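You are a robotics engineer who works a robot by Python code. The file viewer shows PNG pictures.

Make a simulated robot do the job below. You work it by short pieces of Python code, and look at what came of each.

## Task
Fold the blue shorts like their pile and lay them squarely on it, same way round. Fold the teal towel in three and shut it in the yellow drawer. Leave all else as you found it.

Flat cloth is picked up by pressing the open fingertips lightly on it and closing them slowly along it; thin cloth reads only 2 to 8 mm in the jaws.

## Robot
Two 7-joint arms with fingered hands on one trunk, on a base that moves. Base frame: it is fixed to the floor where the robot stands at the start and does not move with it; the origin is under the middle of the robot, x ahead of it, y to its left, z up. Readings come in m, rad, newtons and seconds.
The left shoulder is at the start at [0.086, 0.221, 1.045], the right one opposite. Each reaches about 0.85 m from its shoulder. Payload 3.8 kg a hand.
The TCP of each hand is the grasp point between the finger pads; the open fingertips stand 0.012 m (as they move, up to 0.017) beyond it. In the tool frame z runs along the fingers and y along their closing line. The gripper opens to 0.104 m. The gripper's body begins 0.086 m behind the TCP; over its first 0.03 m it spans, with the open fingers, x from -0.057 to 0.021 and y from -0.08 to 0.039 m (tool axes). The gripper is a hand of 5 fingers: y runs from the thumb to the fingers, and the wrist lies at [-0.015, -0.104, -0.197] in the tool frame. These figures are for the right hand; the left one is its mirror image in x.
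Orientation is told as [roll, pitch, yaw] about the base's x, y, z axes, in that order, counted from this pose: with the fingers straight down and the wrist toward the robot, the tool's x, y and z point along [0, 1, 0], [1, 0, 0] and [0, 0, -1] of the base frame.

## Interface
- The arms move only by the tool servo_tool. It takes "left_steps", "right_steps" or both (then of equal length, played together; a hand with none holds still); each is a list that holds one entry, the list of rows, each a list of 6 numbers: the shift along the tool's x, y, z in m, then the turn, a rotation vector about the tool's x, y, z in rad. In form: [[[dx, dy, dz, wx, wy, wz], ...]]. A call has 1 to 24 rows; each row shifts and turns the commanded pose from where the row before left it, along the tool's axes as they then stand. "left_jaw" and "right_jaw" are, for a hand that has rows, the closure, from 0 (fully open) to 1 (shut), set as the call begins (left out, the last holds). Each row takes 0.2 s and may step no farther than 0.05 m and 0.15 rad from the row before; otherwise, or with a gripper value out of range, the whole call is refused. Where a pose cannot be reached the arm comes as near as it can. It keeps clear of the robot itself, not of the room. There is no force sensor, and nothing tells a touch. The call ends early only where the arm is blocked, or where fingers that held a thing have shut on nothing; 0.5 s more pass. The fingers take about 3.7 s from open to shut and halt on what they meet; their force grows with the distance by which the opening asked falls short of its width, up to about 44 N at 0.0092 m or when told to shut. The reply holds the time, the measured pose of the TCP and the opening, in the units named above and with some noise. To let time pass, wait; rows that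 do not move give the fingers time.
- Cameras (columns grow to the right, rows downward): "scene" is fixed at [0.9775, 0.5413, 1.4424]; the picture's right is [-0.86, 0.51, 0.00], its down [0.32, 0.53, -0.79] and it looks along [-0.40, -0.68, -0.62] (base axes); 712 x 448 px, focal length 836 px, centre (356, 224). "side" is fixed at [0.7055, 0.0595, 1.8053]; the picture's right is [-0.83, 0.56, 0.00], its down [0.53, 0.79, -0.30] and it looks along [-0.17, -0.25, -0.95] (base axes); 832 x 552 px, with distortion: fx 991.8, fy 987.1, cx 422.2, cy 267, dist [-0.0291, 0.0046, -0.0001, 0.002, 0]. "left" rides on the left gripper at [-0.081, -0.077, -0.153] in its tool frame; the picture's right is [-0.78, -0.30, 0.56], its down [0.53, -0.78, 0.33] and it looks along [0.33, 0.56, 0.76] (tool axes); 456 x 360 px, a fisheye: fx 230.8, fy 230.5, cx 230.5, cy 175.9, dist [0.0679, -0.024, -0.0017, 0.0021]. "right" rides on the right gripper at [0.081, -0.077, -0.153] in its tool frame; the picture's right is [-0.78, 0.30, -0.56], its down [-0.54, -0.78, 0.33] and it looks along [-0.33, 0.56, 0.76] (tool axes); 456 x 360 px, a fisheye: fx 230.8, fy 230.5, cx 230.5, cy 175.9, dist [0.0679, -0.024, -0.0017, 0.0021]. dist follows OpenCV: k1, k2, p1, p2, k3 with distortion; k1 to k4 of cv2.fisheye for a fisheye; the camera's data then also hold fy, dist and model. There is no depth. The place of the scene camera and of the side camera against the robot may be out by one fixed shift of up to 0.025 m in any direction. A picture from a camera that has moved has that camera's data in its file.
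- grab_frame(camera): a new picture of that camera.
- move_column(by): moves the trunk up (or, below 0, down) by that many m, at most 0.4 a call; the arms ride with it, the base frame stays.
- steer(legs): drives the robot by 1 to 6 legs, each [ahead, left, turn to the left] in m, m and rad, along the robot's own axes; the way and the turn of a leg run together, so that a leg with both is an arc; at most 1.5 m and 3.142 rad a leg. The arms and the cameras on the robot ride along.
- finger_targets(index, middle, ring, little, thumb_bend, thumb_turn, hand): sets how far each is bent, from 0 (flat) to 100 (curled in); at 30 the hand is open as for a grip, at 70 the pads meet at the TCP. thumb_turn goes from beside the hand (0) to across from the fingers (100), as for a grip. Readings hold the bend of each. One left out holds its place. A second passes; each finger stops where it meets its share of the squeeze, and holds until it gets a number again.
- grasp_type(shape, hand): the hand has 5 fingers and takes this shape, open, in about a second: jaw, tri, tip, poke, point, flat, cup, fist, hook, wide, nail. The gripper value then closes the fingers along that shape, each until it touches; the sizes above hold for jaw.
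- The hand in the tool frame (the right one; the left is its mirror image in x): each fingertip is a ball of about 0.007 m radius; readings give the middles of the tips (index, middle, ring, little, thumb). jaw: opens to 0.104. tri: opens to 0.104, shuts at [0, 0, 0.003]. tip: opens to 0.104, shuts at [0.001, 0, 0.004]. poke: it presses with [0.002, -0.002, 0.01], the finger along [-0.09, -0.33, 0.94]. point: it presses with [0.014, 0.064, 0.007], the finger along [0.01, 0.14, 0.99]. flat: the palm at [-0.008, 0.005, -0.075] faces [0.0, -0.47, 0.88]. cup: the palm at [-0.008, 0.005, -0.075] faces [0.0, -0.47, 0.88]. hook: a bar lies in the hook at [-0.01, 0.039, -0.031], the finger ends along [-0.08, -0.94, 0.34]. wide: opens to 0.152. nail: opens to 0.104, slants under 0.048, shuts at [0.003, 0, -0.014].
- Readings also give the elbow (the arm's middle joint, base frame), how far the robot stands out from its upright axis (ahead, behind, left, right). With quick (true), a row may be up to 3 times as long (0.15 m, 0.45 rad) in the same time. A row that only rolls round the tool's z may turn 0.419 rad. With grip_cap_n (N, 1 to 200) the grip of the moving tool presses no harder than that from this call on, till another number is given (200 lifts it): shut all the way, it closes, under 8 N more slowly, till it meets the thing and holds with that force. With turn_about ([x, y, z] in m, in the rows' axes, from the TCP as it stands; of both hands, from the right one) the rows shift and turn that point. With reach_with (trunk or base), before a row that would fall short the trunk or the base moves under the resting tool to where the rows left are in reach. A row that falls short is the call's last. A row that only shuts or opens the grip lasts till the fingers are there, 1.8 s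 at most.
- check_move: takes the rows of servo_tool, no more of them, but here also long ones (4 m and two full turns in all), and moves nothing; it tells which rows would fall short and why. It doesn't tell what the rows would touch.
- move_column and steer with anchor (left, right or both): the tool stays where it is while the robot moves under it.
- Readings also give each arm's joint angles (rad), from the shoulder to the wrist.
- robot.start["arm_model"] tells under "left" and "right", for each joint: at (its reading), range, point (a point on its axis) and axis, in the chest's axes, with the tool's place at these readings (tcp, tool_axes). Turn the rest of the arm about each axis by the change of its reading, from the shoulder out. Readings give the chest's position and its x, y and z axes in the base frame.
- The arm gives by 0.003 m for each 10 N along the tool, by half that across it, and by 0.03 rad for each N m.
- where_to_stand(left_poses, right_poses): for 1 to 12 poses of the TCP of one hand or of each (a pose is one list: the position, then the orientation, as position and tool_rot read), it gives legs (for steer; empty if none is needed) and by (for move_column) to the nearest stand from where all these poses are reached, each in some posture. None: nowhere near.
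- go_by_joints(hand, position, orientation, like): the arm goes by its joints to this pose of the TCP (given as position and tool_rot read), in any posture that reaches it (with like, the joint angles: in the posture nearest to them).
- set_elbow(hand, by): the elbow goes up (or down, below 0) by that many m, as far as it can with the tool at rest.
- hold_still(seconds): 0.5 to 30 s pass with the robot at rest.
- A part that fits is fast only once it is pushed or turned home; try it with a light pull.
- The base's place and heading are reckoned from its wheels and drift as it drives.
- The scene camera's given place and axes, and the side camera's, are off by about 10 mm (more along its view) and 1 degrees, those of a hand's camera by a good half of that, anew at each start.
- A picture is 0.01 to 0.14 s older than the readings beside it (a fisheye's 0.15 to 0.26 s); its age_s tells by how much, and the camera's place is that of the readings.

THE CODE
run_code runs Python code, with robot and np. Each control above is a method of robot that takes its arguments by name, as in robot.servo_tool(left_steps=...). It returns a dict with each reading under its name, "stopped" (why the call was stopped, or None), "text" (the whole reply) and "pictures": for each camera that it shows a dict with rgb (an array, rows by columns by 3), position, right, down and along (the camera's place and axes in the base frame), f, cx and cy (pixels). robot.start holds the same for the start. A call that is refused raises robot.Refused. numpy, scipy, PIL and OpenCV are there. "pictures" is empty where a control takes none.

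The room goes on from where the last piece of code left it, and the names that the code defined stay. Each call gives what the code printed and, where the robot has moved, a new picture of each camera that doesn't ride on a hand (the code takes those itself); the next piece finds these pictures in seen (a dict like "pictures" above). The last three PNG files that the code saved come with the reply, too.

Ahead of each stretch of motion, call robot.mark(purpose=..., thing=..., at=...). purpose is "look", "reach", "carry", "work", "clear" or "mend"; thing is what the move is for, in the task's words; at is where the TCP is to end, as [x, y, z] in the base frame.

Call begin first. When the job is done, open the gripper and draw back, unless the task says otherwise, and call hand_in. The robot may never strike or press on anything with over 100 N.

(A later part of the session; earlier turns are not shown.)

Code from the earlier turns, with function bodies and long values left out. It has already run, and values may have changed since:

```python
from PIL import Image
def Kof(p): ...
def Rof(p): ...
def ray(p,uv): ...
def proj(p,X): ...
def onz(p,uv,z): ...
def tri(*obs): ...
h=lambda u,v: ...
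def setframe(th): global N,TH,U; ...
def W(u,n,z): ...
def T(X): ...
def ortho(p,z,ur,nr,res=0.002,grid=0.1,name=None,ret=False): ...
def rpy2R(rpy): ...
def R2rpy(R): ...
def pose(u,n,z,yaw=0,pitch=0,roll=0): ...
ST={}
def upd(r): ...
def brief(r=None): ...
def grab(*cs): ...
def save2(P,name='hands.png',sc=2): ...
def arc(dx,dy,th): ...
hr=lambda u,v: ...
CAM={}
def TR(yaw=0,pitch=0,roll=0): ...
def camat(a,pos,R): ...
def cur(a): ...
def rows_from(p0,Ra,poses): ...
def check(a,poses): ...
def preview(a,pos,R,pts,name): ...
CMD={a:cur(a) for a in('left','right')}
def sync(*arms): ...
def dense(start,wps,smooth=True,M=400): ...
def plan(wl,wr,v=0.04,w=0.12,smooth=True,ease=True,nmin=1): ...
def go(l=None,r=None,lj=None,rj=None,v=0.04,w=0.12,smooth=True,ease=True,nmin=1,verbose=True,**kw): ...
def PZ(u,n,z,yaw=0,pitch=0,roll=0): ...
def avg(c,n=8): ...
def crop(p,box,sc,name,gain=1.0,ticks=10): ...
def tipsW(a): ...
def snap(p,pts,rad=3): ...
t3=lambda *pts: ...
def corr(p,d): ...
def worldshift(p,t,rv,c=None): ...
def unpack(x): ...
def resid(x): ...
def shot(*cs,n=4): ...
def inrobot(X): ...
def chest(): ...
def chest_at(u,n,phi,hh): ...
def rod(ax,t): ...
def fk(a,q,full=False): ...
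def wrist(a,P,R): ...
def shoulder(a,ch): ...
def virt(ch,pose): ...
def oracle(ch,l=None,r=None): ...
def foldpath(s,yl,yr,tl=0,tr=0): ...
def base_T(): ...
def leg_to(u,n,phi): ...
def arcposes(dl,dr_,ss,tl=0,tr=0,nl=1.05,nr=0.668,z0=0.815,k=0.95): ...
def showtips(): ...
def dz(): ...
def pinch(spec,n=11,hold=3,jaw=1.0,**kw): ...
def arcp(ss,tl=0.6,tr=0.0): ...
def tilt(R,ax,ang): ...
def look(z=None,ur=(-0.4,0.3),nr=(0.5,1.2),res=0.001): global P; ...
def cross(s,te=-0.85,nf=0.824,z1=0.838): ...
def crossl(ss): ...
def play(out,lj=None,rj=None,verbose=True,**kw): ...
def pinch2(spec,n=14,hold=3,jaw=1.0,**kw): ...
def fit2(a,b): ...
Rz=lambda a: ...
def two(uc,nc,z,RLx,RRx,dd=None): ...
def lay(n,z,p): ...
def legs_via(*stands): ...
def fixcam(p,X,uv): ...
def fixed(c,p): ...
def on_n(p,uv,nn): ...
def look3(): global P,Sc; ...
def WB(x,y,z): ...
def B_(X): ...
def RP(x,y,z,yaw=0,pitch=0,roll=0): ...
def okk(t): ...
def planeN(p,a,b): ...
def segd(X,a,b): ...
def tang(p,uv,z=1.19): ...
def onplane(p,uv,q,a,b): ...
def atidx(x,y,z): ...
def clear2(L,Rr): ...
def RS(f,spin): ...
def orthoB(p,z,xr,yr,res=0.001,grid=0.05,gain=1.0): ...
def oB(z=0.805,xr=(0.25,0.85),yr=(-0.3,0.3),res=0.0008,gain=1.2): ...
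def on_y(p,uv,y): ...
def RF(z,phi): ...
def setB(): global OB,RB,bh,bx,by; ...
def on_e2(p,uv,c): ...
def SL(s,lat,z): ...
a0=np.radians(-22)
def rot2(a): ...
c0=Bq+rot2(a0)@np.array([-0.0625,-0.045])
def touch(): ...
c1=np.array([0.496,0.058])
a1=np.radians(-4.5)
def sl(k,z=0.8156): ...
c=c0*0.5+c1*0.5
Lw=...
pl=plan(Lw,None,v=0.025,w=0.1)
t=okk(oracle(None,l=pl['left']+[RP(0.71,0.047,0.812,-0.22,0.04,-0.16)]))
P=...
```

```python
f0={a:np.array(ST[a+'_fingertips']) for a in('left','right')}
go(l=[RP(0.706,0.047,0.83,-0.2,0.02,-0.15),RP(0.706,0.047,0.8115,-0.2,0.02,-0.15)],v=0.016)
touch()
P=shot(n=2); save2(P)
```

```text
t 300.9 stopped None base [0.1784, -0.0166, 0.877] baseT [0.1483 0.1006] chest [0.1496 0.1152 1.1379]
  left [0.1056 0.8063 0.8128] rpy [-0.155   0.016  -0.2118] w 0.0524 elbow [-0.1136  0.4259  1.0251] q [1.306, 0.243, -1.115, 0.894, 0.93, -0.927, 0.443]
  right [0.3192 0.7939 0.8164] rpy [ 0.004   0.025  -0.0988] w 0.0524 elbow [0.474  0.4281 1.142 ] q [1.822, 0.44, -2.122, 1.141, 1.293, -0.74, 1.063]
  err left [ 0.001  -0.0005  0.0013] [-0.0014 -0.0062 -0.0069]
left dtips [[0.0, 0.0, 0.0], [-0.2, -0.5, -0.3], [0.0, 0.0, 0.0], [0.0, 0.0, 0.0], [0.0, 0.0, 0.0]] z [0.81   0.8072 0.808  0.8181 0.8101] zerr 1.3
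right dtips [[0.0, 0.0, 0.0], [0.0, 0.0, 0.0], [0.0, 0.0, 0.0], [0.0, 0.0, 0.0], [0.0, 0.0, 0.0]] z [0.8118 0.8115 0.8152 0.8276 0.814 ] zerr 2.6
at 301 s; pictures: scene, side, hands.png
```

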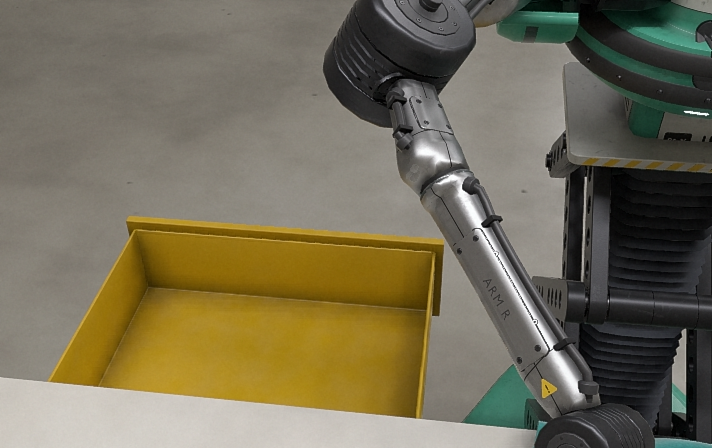

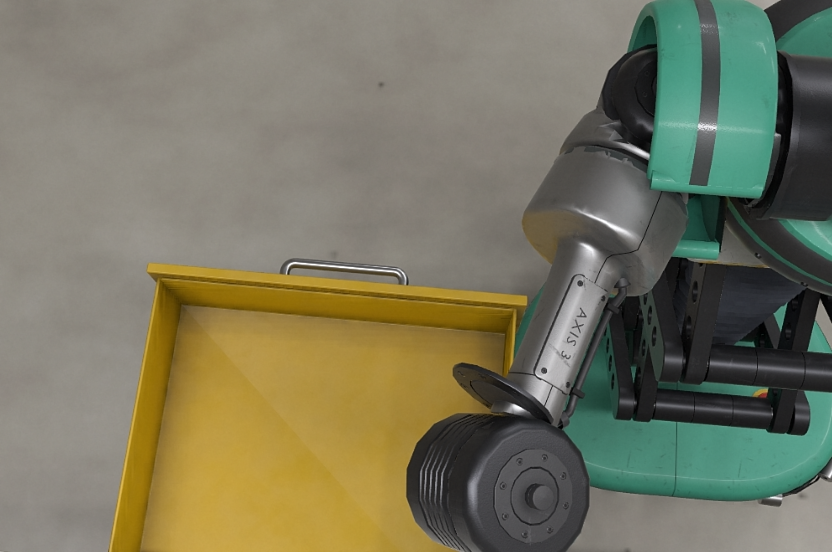

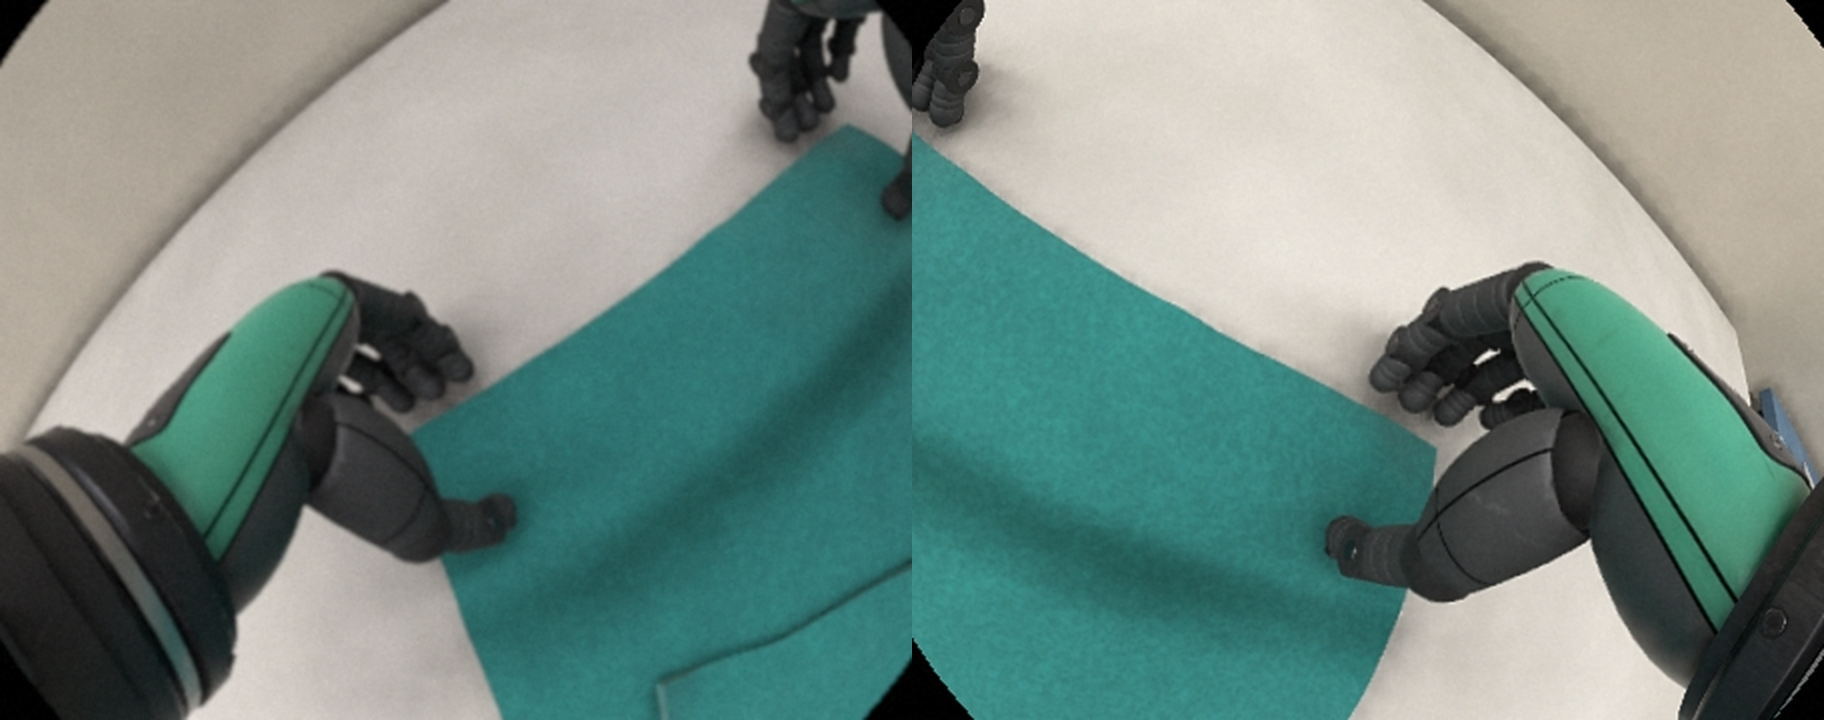

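```python
robot.mark(purpose='reach',thing='teal towel, far corners',at=[float(v) for v in CMD['left'][0]])
pinch2({'left':(-0.026,-0.0015),'right':(-0.026,0.0)},n=12,hold=2)
print(ST['left_fingertips'],ST['right_fingertips'])
P=shot(n=2); save2(P)
Image.fromarray(np.hstack([np.array(crop(P['left'],(170,150,300,280),6,'c1.png',gain=1.8,ticks=0)),np.array(crop(P['right'],(170,150,300,280),6,'c1.png',gain=1.6,ticks=0))])).save('c1.png')
```

```text
t 304.2 stopped None base [0.1784, -0.0166, 0.877] baseT [0.1483 0.1006] chest [0.1497 0.1146 1.1376]
  left [0.1008 0.7798 0.8132] rpy [-0.15    0.014  -0.2118] w 0.0 elbow [-0.1461  0.4161  1.017 ] q [1.272, 0.356, -1.157, 1.107, 0.899, -0.96, 0.562]
  right [0.3166 0.768  0.8172] rpy [ 0.003   0.018  -0.0988] w 0.0 elbow [0.4923 0.4199 1.1512] q [1.864, 0.508, -2.142, 1.309, 1.189, -0.764, 1.196]
  err left [ 0.0016 -0.0015  0.0032] [ 0.0037 -0.0047 -0.007 ]
  err right [-0.0015 -0.0009  0.0034] [ 0.0071 -0.0028 -0.0041]
[[-0.0074, 0.0029, 0.0032], [0.0121, 0.0039, 0.0045], [0.0287, 0.0001, 0.0], [0.0435, 0.0017, -0.0123], [-0.0012, -0.0126, 0.0034]] [[0.007, 0.0051, 0.0044], [-0.0111, 0.0052, 0.0047], [-0.0272, 0.0003, -0.0002], [-0.0429, 0.0018, -0.0123], [0.0001, -0.0095, 0.0029]]
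at 304 s; pictures: scene, side, hands.png, c1.png
```

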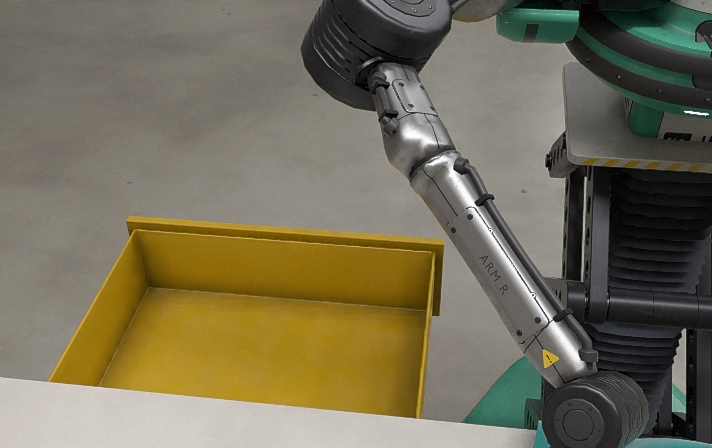

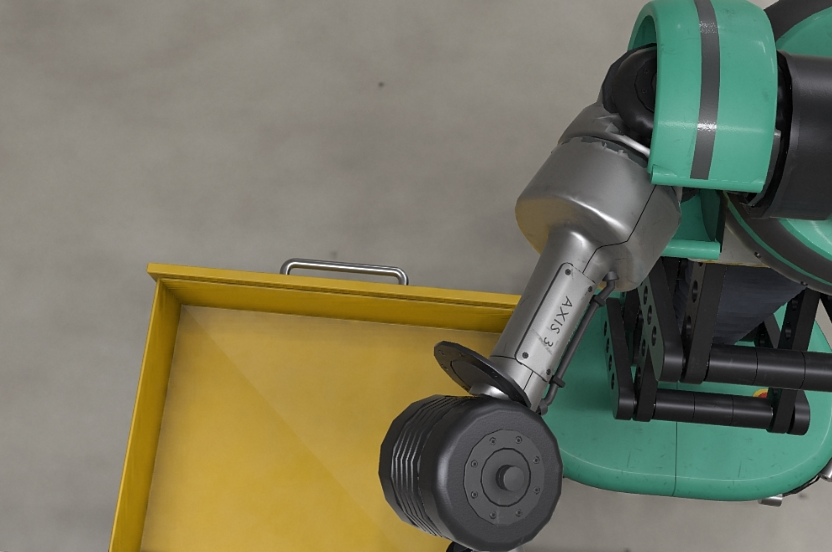

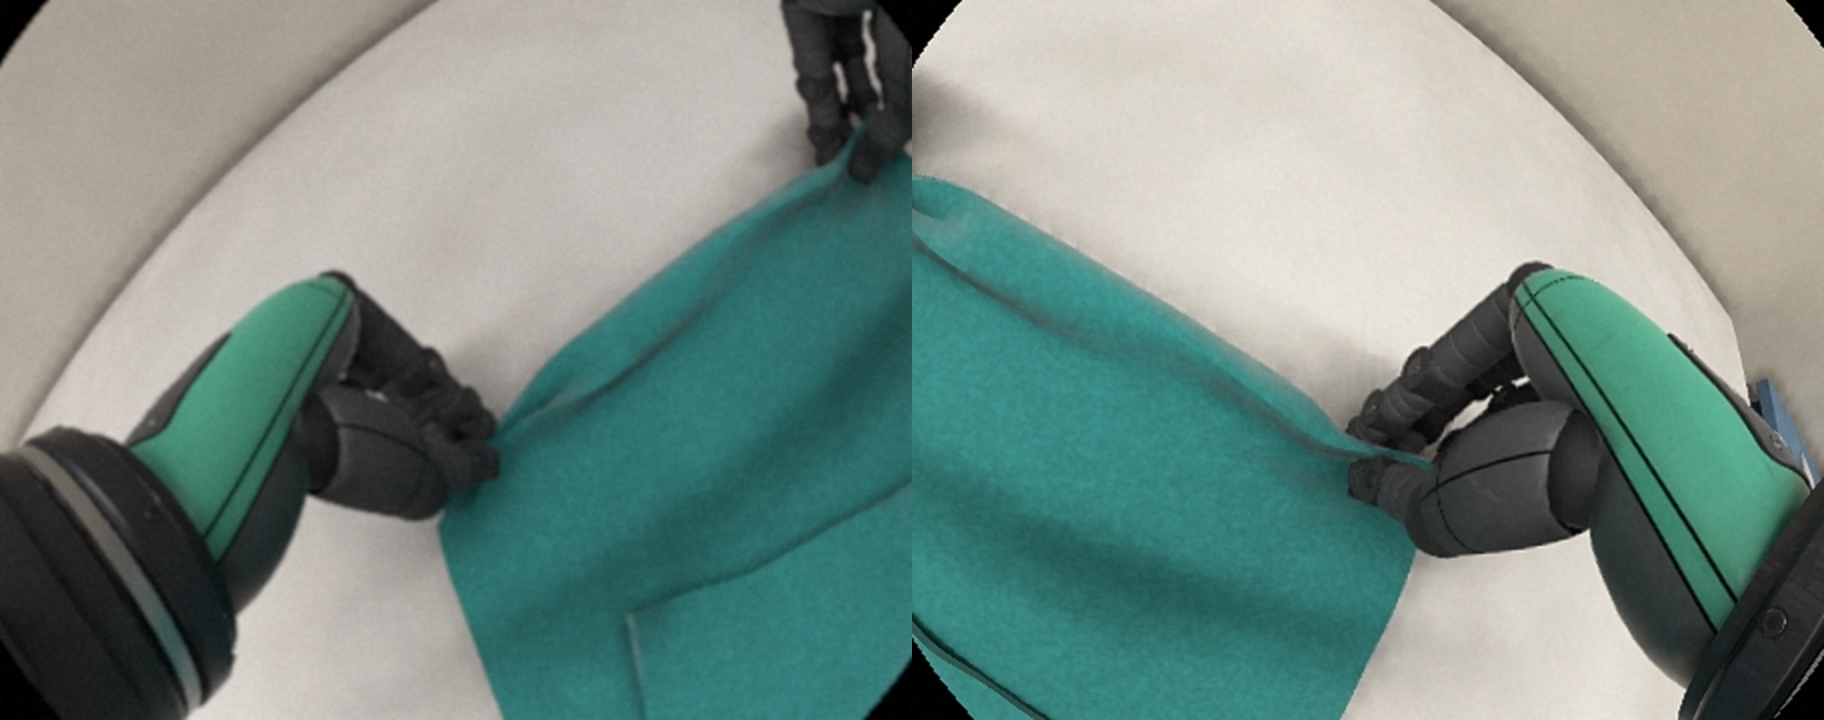

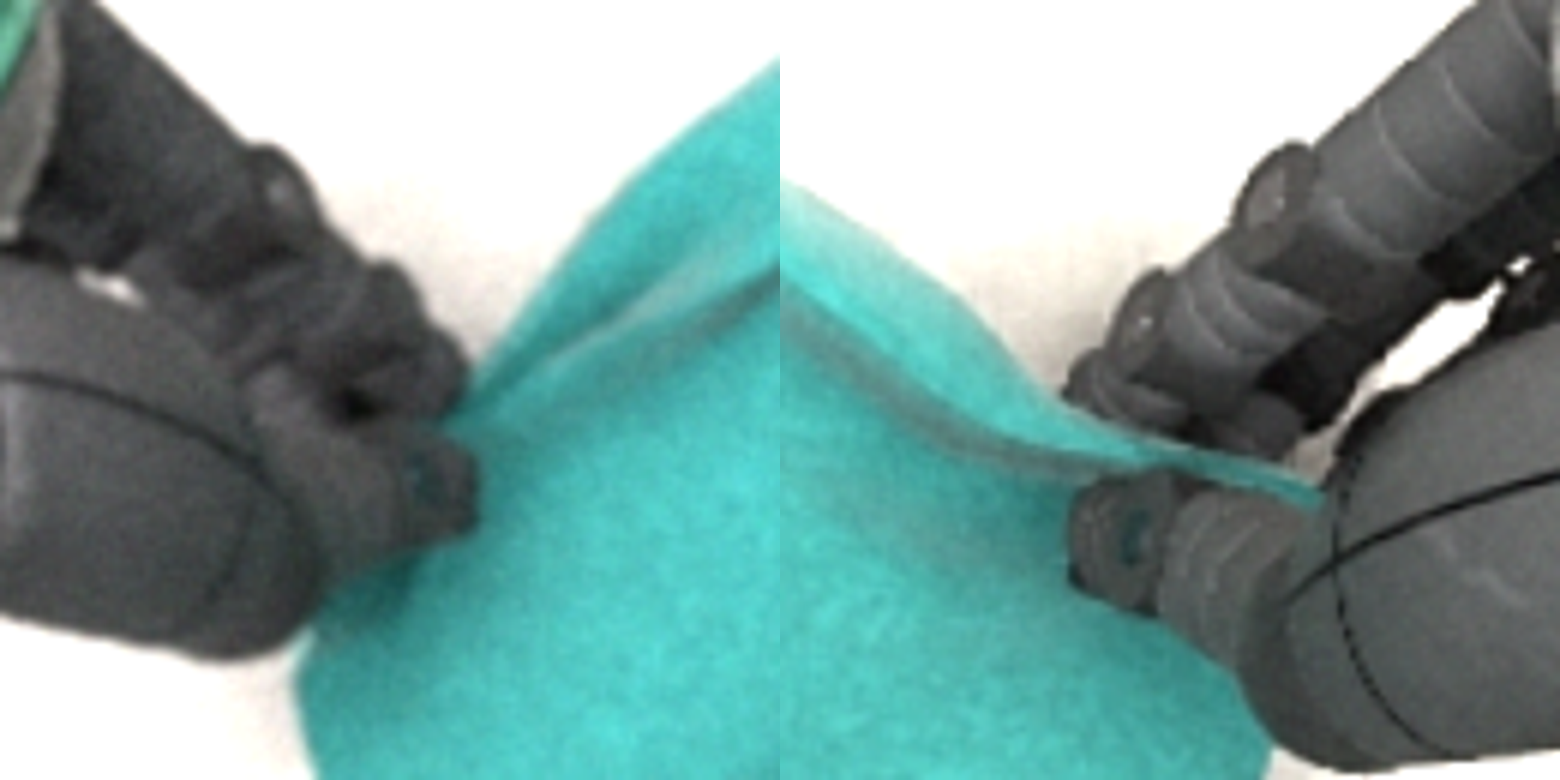

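```python
pL=B_(CMD['left'][0]); pR=B_(CMD['right'][0]); print(pL,pR,np.linalg.norm(pL-pR))
dW=np.linalg.norm((pL-pR)[:2])+0.004
Lw=[RP(pL[0]-0.003,pL[1]+0.001,0.84,-0.2,0.0,-0.15),RP(0.63,-0.05+dW/2,0.97,-0.12,-0.2,-0.15)]
Rw=[RP(pR[0]-0.002,pR[1]-0.001,0.843,-0.07,0.0,0.03),RP(0.625,-0.05-dW/2,0.973,0.08,-0.2,0.13)]
robot.mark(purpose='mend',thing='teal towel, lift it to lay it anew',at=[float(v) for v in WB(0.4,0,1.27)])
go(l=Lw,r=Rw,v=0.025)
print(ST['left_fingertips'],ST['right_fingertips'])
P=shot(n=2); save2(P)
Image.fromarray(np.hstack([np.array(crop(P['left'],(170,150,300,280),6,'c1.png',gain=1.8,ticks=0)),np.array(crop(P['right'],(170,150,300,280),6,'c1.png',gain=1.6,ticks=0))])).save('c1.png')
```

```text
[0.6805 0.0522 0.81  ] [ 0.6691 -0.1667  0.8138] 0.2192295828577886
t 306.5 stopped None base [0.1784, -0.0165, 0.877] baseT [0.1482 0.1007] chest [0.1498 0.1164 1.1368]
  left [0.0907 0.7304 0.9708] rpy [-0.154  -0.204  -0.1258] w 0.0 elbow [-0.2194  0.3969  1.0491] q [1.346, 0.623, -1.072, 1.723, 0.74, -1.199, 0.918]
  right [0.3119 0.7237 0.9728] rpy [ 0.127  -0.199   0.0762] w 0.0 elbow [0.5784 0.3469 1.21  ] q [2.19, 0.866, -2.105, 1.803, 1.108, -0.723, 1.173]
  err left [ 0.0011 -0.0004  0.0008] [-0.0001 -0.0056 -0.0018]
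  err right [-0.0009 -0.0011 -0.0002] [-0.0025 -0.0018  0.0004]
[[-0.0062, 0.0049, 0.0049], [0.0121, -0.0014, 0.0036], [0.0287, 0.0001, 0.0], [0.0435, 0.0017, -0.0123], [-0.0006, -0.0108, 0.0041]] [[0.007, 0.0051, 0.0044], [-0.0111, 0.0052, 0.0047], [-0.0272, 0.0003, -0.0002], [-0.0429, 0.0018, -0.0123], [0.0001, -0.0095, 0.0029]]
at 307 s; pictures: scene, side, hands.png, c1.png
```

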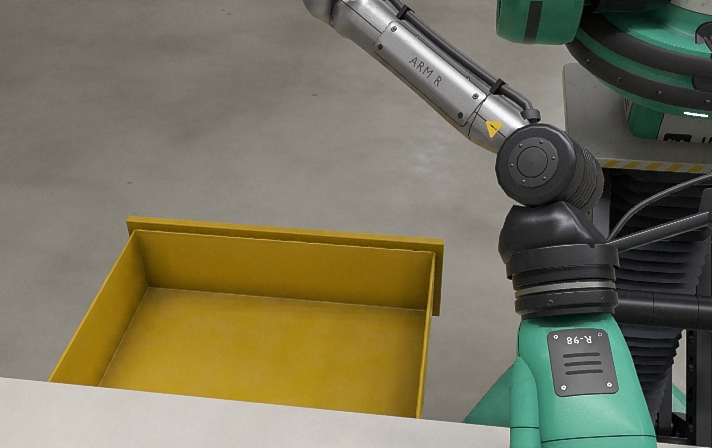

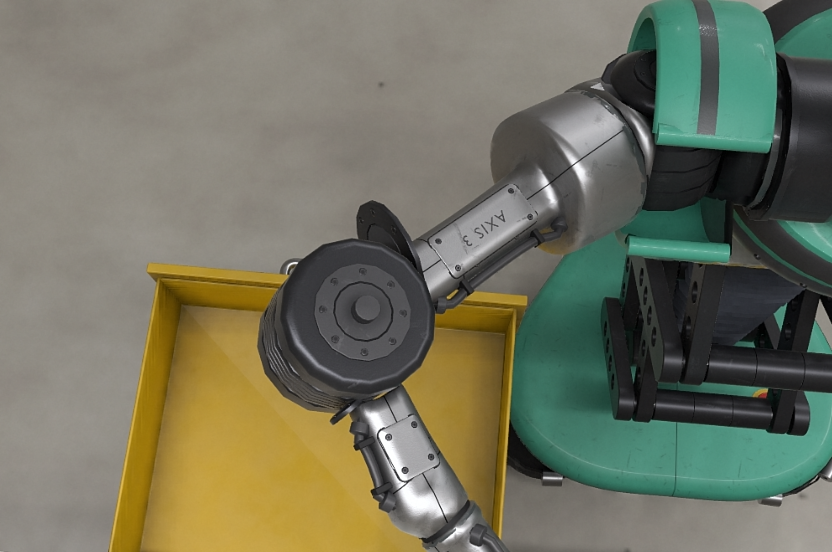

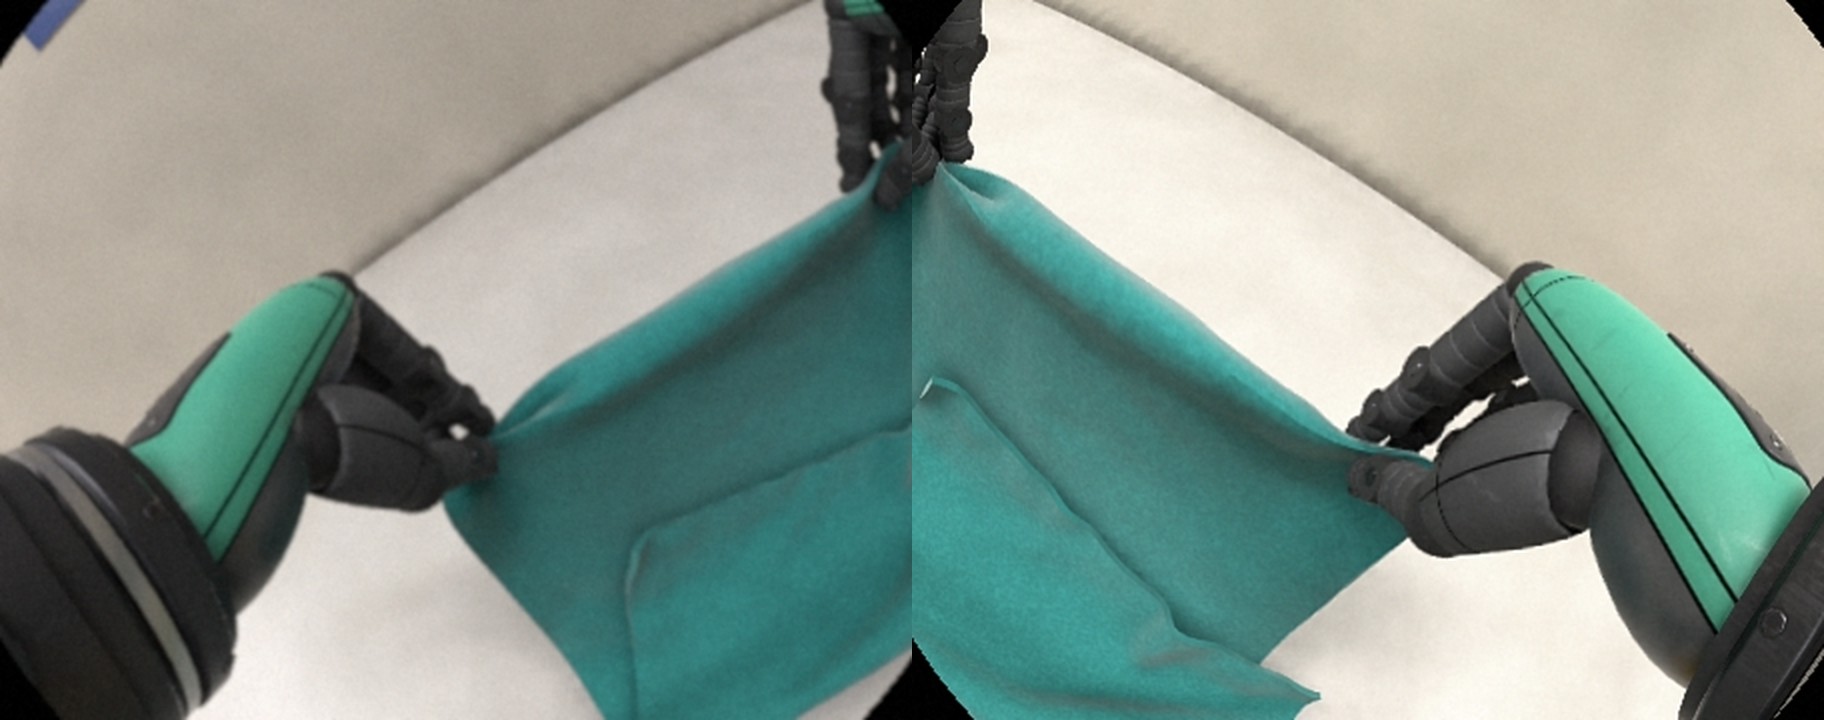

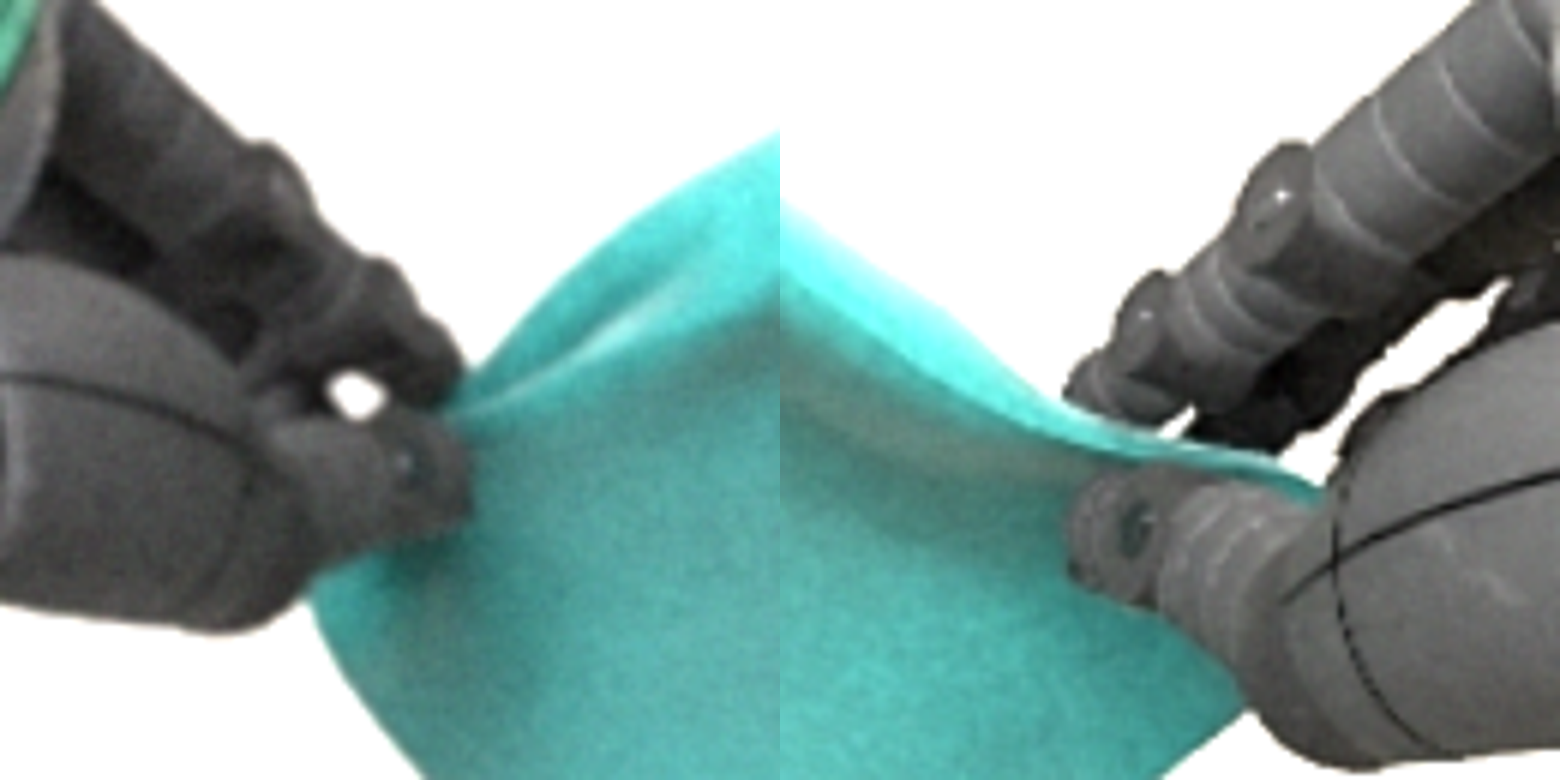

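```python
def both(x,z,yaw,pit,roll,y0=0.0,w=None):
    w=w or dW
    return RP(x,y0+w/2,z,-yaw,pit,-roll),RP(x,y0-w/2,z,yaw,pit,roll)
for fin in[(0.2,-0.45,0.3),(0.15,-0.35,0.4),(0.3,-0.5,0.3),(0.35,-0.6,0.25)]:
    Wp=[both(0.54,1.11,0.12,-0.35,0.18,-0.035),both(0.43,1.23,fin[0]*0.8,fin[1],fin[2]*0.8,-0.015),both(0.365,1.265,*fin)]
    Lw,Rw=[list(q) for q in zip(*Wp)]
    pl=plan(Lw,Rw,v=0.03,w=0.1); nx=both(0.365,1.2,*fin)
    t=okk(oracle(None,l=pl['left']+[nx[0]],r=pl['right']+[nx[1]])); print(fin,len(pl['left']),t,B_(Lw[-1][0]+Lw[-1][1]@CAM['left'][0]),B_(wrist('left',*Lw[-1])))
```

```text
(0.2, -0.45, 0.3) 15 left hand would fall short: row 16 (row 16: joint 4 at its end (1 is at the shoulder); short by 0.008 m and 0.0 rad; the last pose is in reach with the trunk moved by -0.05 m; with reach_with the robo [0.218  0.1078 1.3841] [0.2093 0.2172 1.3852]
(0.15, -0.35, 0.4) 15 OK [0.2326 0.1156 1.4001] [0.2224 0.2247 1.3943]
(0.3, -0.5, 0.3) 15 left hand would fall short: row 16 (row 16: joint 4 at its end (1 is at the shoulder); short by 0.012 m and 0.0 rad; the last pose is in reach with the trunk moved by -0.05 m; with reach_with the robo [0.2128 0.1242 1.3768] [0.2151 0.2339 1.3764]
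(0.35, -0.6, 0.25) 15 left hand would fall short: row 16 (row 16: joint 4 at its end (1 is at the shoulder); short by 0.033 m and 0.0 rad; the last pose is in reach with the trunk moved by -0.05 m; with reach_with the robo [0.2019 0.1271 1.3598] [0.2068 0.2367 1.3608]
at 307 s; pictures: scene, side
```

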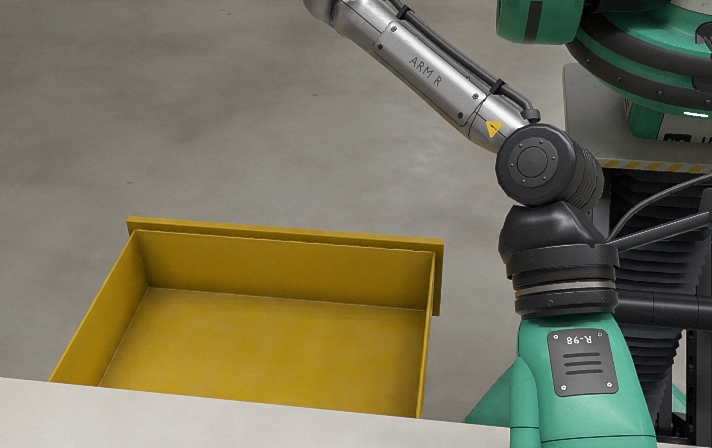

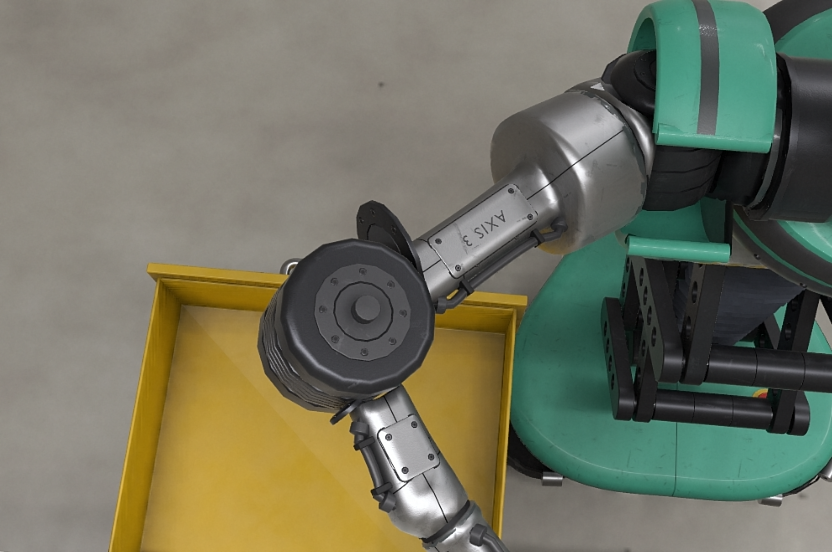

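```python
for fin in[(0.1,-0.25,0.3),(0.12,-0.3,0.35),(0.15,-0.35,0.4)]:
    Wp=[both(0.54,1.11,0.1,-0.3,0.18,-0.035),both(0.43,1.23,fin[0],fin[1]-0.05,fin[2]*0.85,-0.015),both(0.365,1.26,*fin)]
    Lw,Rw=[list(q) for q in zip(*Wp)]
    pl=plan(Lw,Rw,v=0.028,w=0.1); nx=both(0.365,1.2,*fin)
    t=okk(oracle(None,l=pl['left']+[nx[0]],r=pl['right']+[nx[1]])); print(fin,len(pl['left']),t)
    if t=='OK': break
if t=='OK':
    play(pl)
    print(ST['left_fingertips'],ST['right_fingertips'])
    P=shot(n=1); save2(P)
```

```text
(0.1, -0.25, 0.3) 16 OK
t 310.4 stopped None base [0.1784, -0.0166, 0.877] baseT [0.1483 0.1006] chest [0.1499 0.1156 1.1383]
  left [0.0385 0.4646 1.2595] rpy [-0.298  -0.251  -0.1108] w 0.0 elbow [-0.2919  0.3401  1.19  ] q [1.913, 0.923, -0.653, 2.227, 1.564, -1.768, 1.239]
  right [0.2609 0.4632 1.2587] rpy [ 0.299  -0.251   0.0992] w 0.0 elbow [0.6242 0.2394 1.2542] q [2.651, 1.134, -1.464, 2.229, 1.803, -1.381, 1.206]
  err left [ 0.0002 -0.0015 -0.0005] [ 0.0021  0.0006 -0.0055]
  err right [-0.0006 -0.0018 -0.0013] [ 0.0003 -0.0014  0.0038]
[[-0.0066, 0.0048, 0.0055], [0.0102, 0.0007, 0.0043], [0.0287, 0.0001, 0.0], [0.0435, 0.0017, -0.0123], [-0.0018, -0.0107, 0.0045]] [[0.007, 0.0051, 0.0044], [-0.0111, 0.0052, 0.0047], [-0.0272, 0.0003, -0.0002], [-0.0429, 0.0018, -0.0123], [0.0001, -0.0095, 0.0029]]
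at 311 s; pictures: scene, side, hands.png
```

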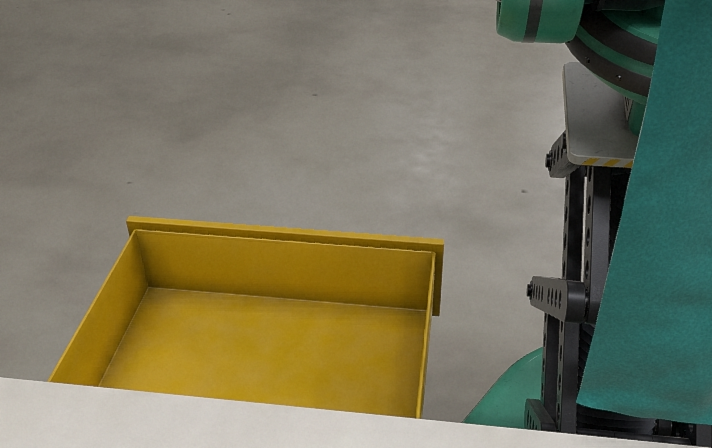

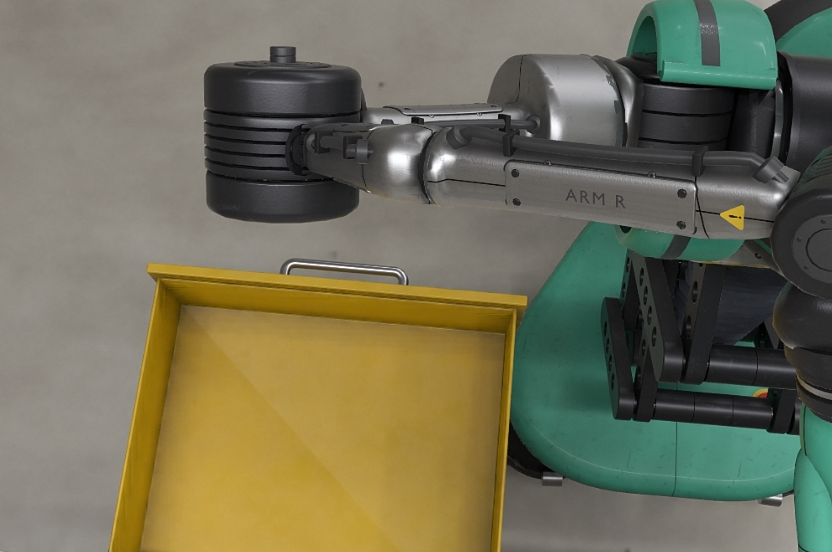

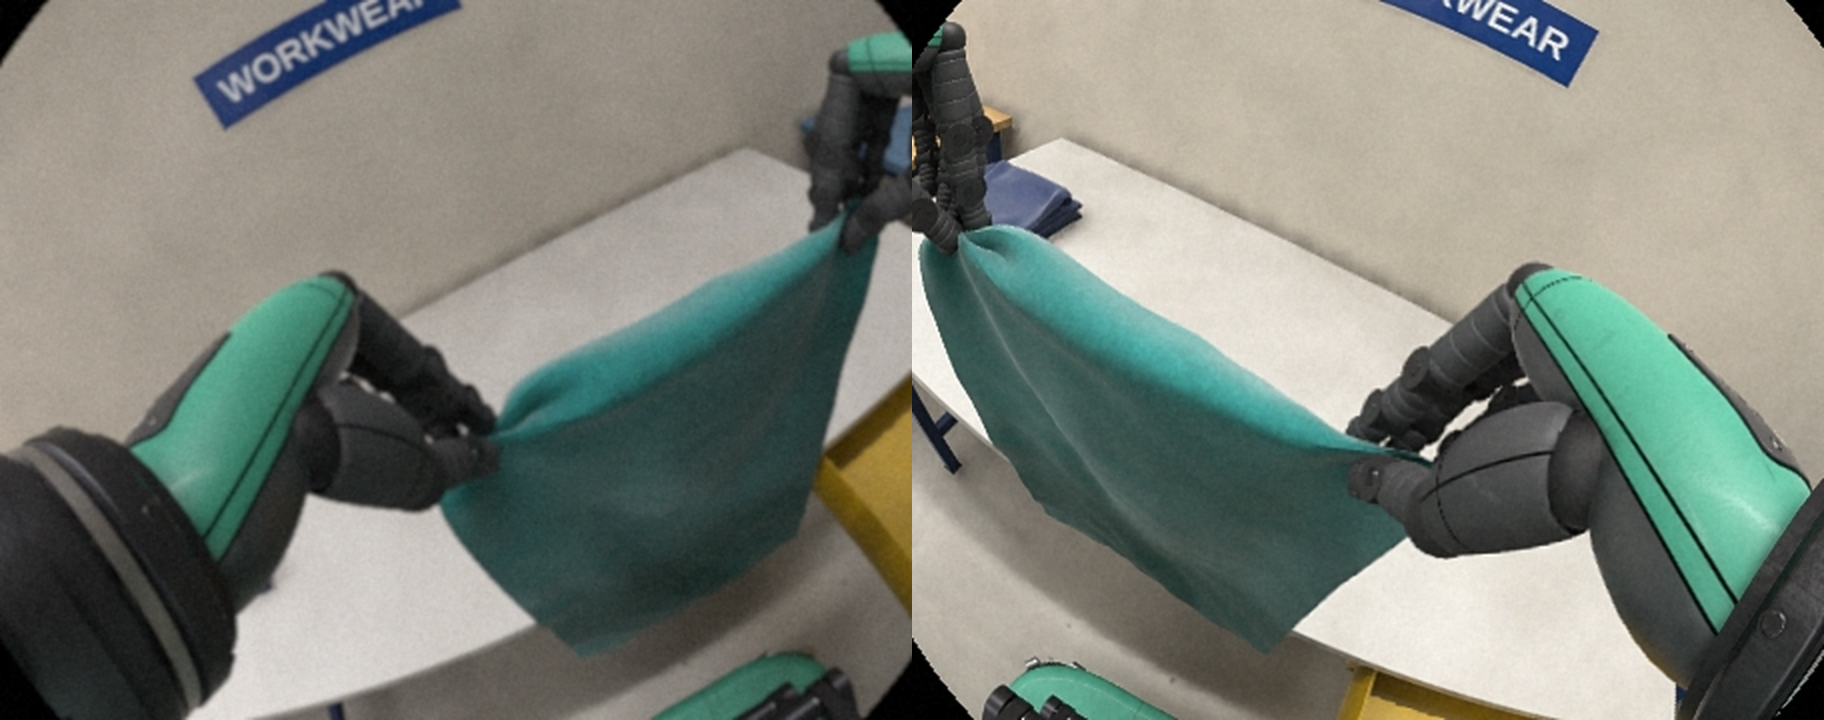

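```python
P=shot(n=1); Sc=fixed('scene',robot.grab_frame(camera='scene')['pictures']['scene']); save2(P)
Image.fromarray(np.hstack([np.array(crop(P['left'],(260,240,420,345),5,'c1.png',gain=1.8)),np.array(crop(P['right'],(40,230,200,335),5,'c1.png',gain=1.6))])).save('c1.png')
crop(Sc,(550,370,712,448),6,'c2.png',gain=1.5)
```

```text
at 316 s; pictures: hands.png, c1.png, c2.png
```

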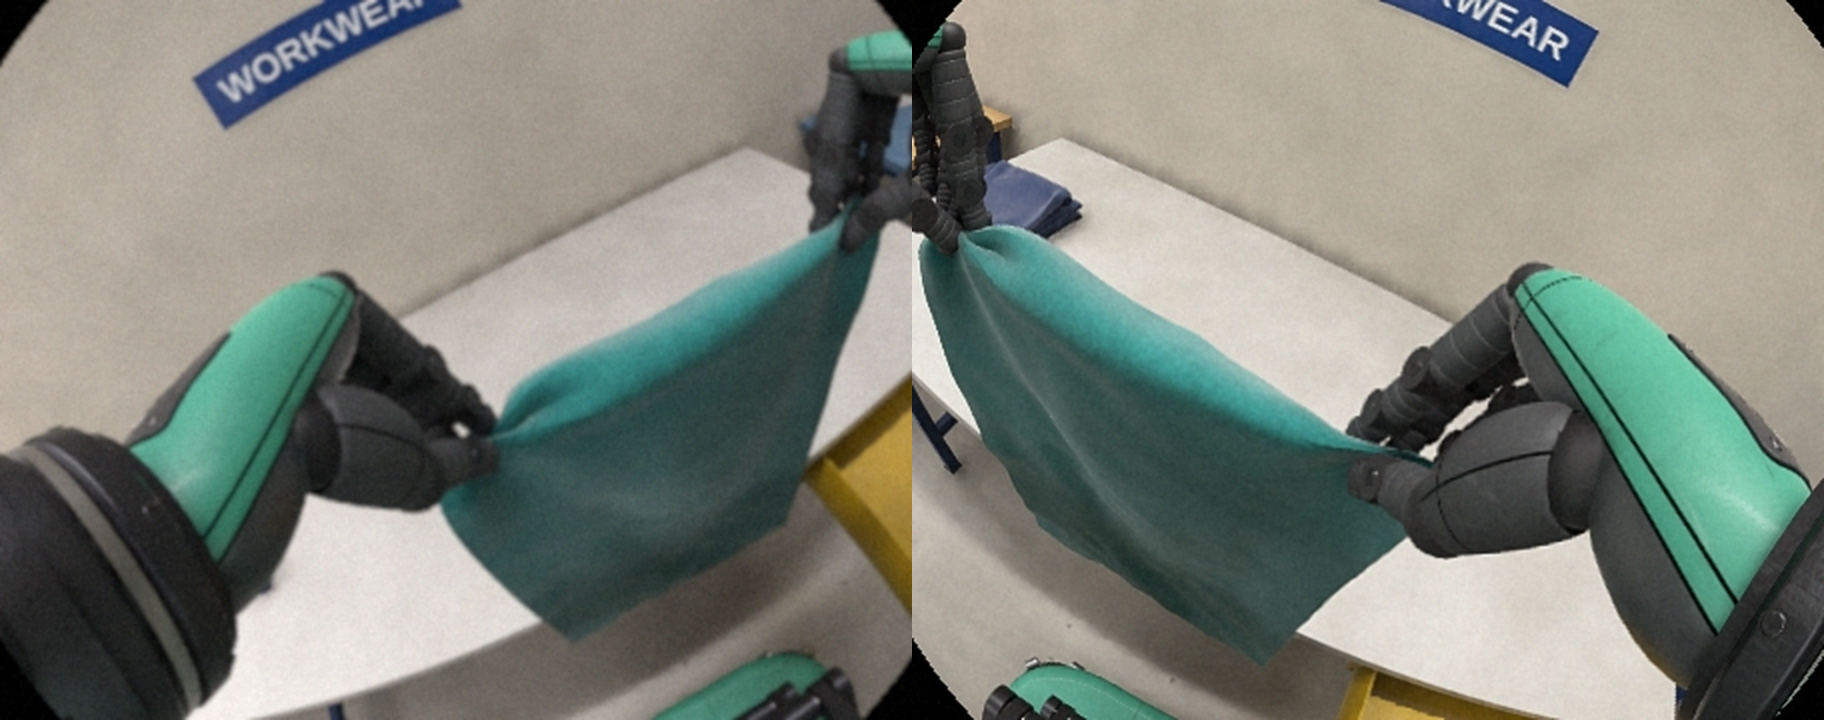

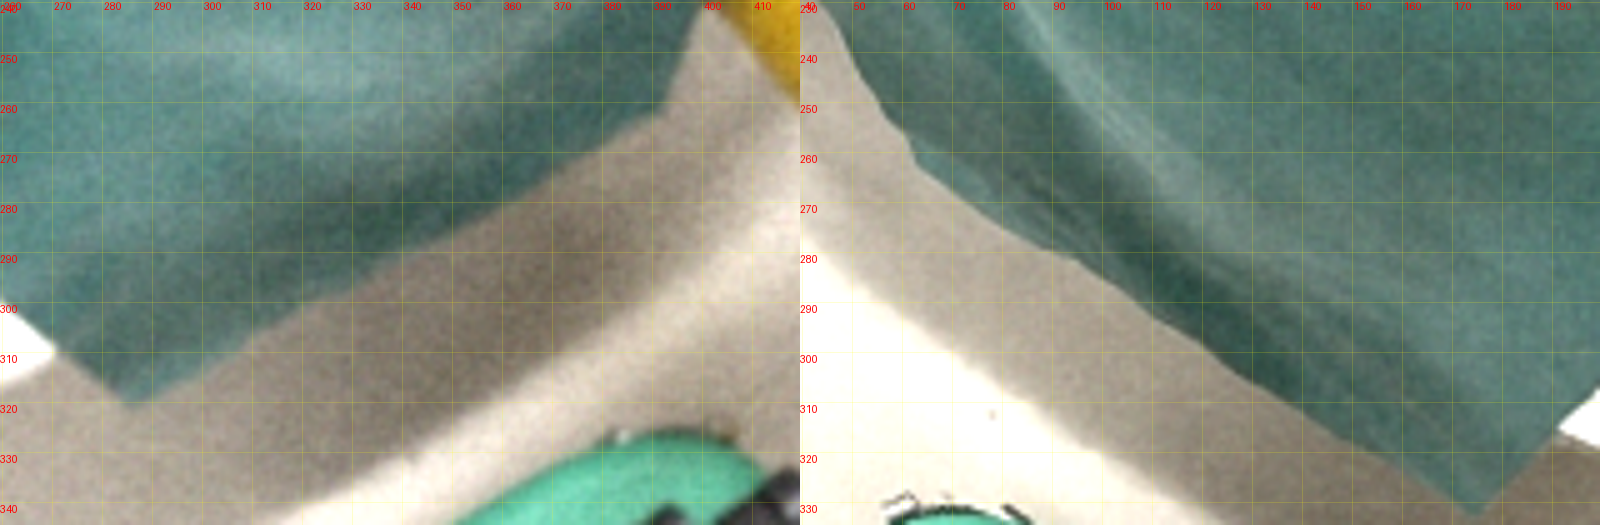

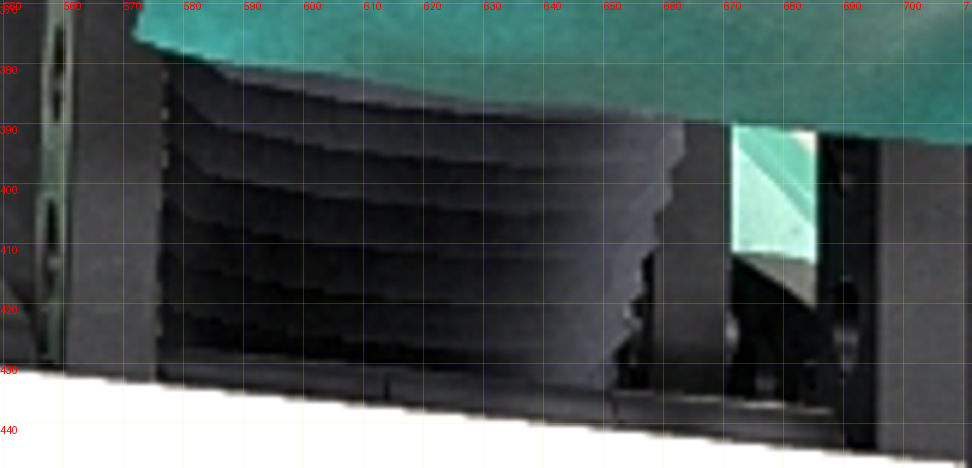

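```python
for nm,l_,r_ in[('left corner',(286,320.5),(62,262)),('right corner',(392,261),(174.5,332.5))]:
    X,e=tri((P['left'],l_),(P['right'],r_)); print(nm,B_(X),e)
for nn in(0.44,0.465,0.49): print(on_n(Sc,(572,376),nn))
print(T(onz(Sc,[(560,431),(700,445)],0.801)))
print(B_(onz(P['left'],(270,309.5),0.801)[0]),B_(onz(P['right'],(191,315),0.801)[0]))
```

```text
left corner [0.3429 0.1445 0.8622] [0.0044, 0.0044]
right corner [ 0.345  -0.1532  0.8091] [0.0028, 0.0028]
[[0.2931 0.44   0.7963]]
[[0.2988 0.465  0.8231]]
[[0.3045 0.49   0.8499]]
[[0.31   0.5151 0.801 ]
 [0.1834 0.5152 0.801 ]]
[0.4035 0.1766 0.801 ] [ 0.4014 -0.1737  0.801 ]
at 316 s; pictures: none, as the robot has not moved
```

```python
Wp=[both(0.365,1.215,*fin),both(0.405,1.2,0.1,-0.25,0.28),both(0.47,1.187,0.1,-0.25,0.24),both(0.53,1.162,0.1,-0.22,0.2),both(0.585,1.108,0.1,-0.15,0.16)]
Lw,Rw=[list(q) for q in zip(*Wp)]
pl=plan(Lw,Rw,v=0.022,w=0.1)
t=okk(oracle(None,l=pl['left'],r=pl['right'])); print(len(pl['left']),t,clear2(Lw[-1],Rw[-1]))
if t=='OK':
    robot.mark(purpose='work',thing='teal towel, lay it on the table',at=[float(v) for v in WB(0.69,0,0.96)])
    play(pl)
    P=shot(n=2); save2(P); oB(z=0.803,xr=(0.3,0.7),yr=(-0.27,0.27))
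```

```text
15 OK [0.133, 0.22, 0.222, 0.341, 0.223]
t 320.0 stopped None base [0.1784, -0.0166, 0.877] baseT [0.1483 0.1006] chest [0.1498 0.1155 1.1383]
  left [0.0399 0.6853 1.1076] rpy [-0.162  -0.153  -0.1118] w 0.0 elbow [-0.2524  0.3868  1.1229] q [1.616, 0.759, -0.995, 1.801, 1.086, -1.433, 0.864]
  right [0.262  0.6837 1.1074] rpy [ 0.162  -0.154   0.0992] w 0.0 elbow [0.5697 0.345  1.233 ] q [2.234, 0.836, -1.751, 1.803, 1.396, -1.065, 1.007]
  err left [ 0.0005 -0.0008 -0.0004] [ 0.0007 -0.0035 -0.0073]
  err right [-0.0006 -0.0013 -0.0006] [ 0.0044 -0.0006  0.0043]
at 321 s; pictures: scene, side, hands.png, o.png
```

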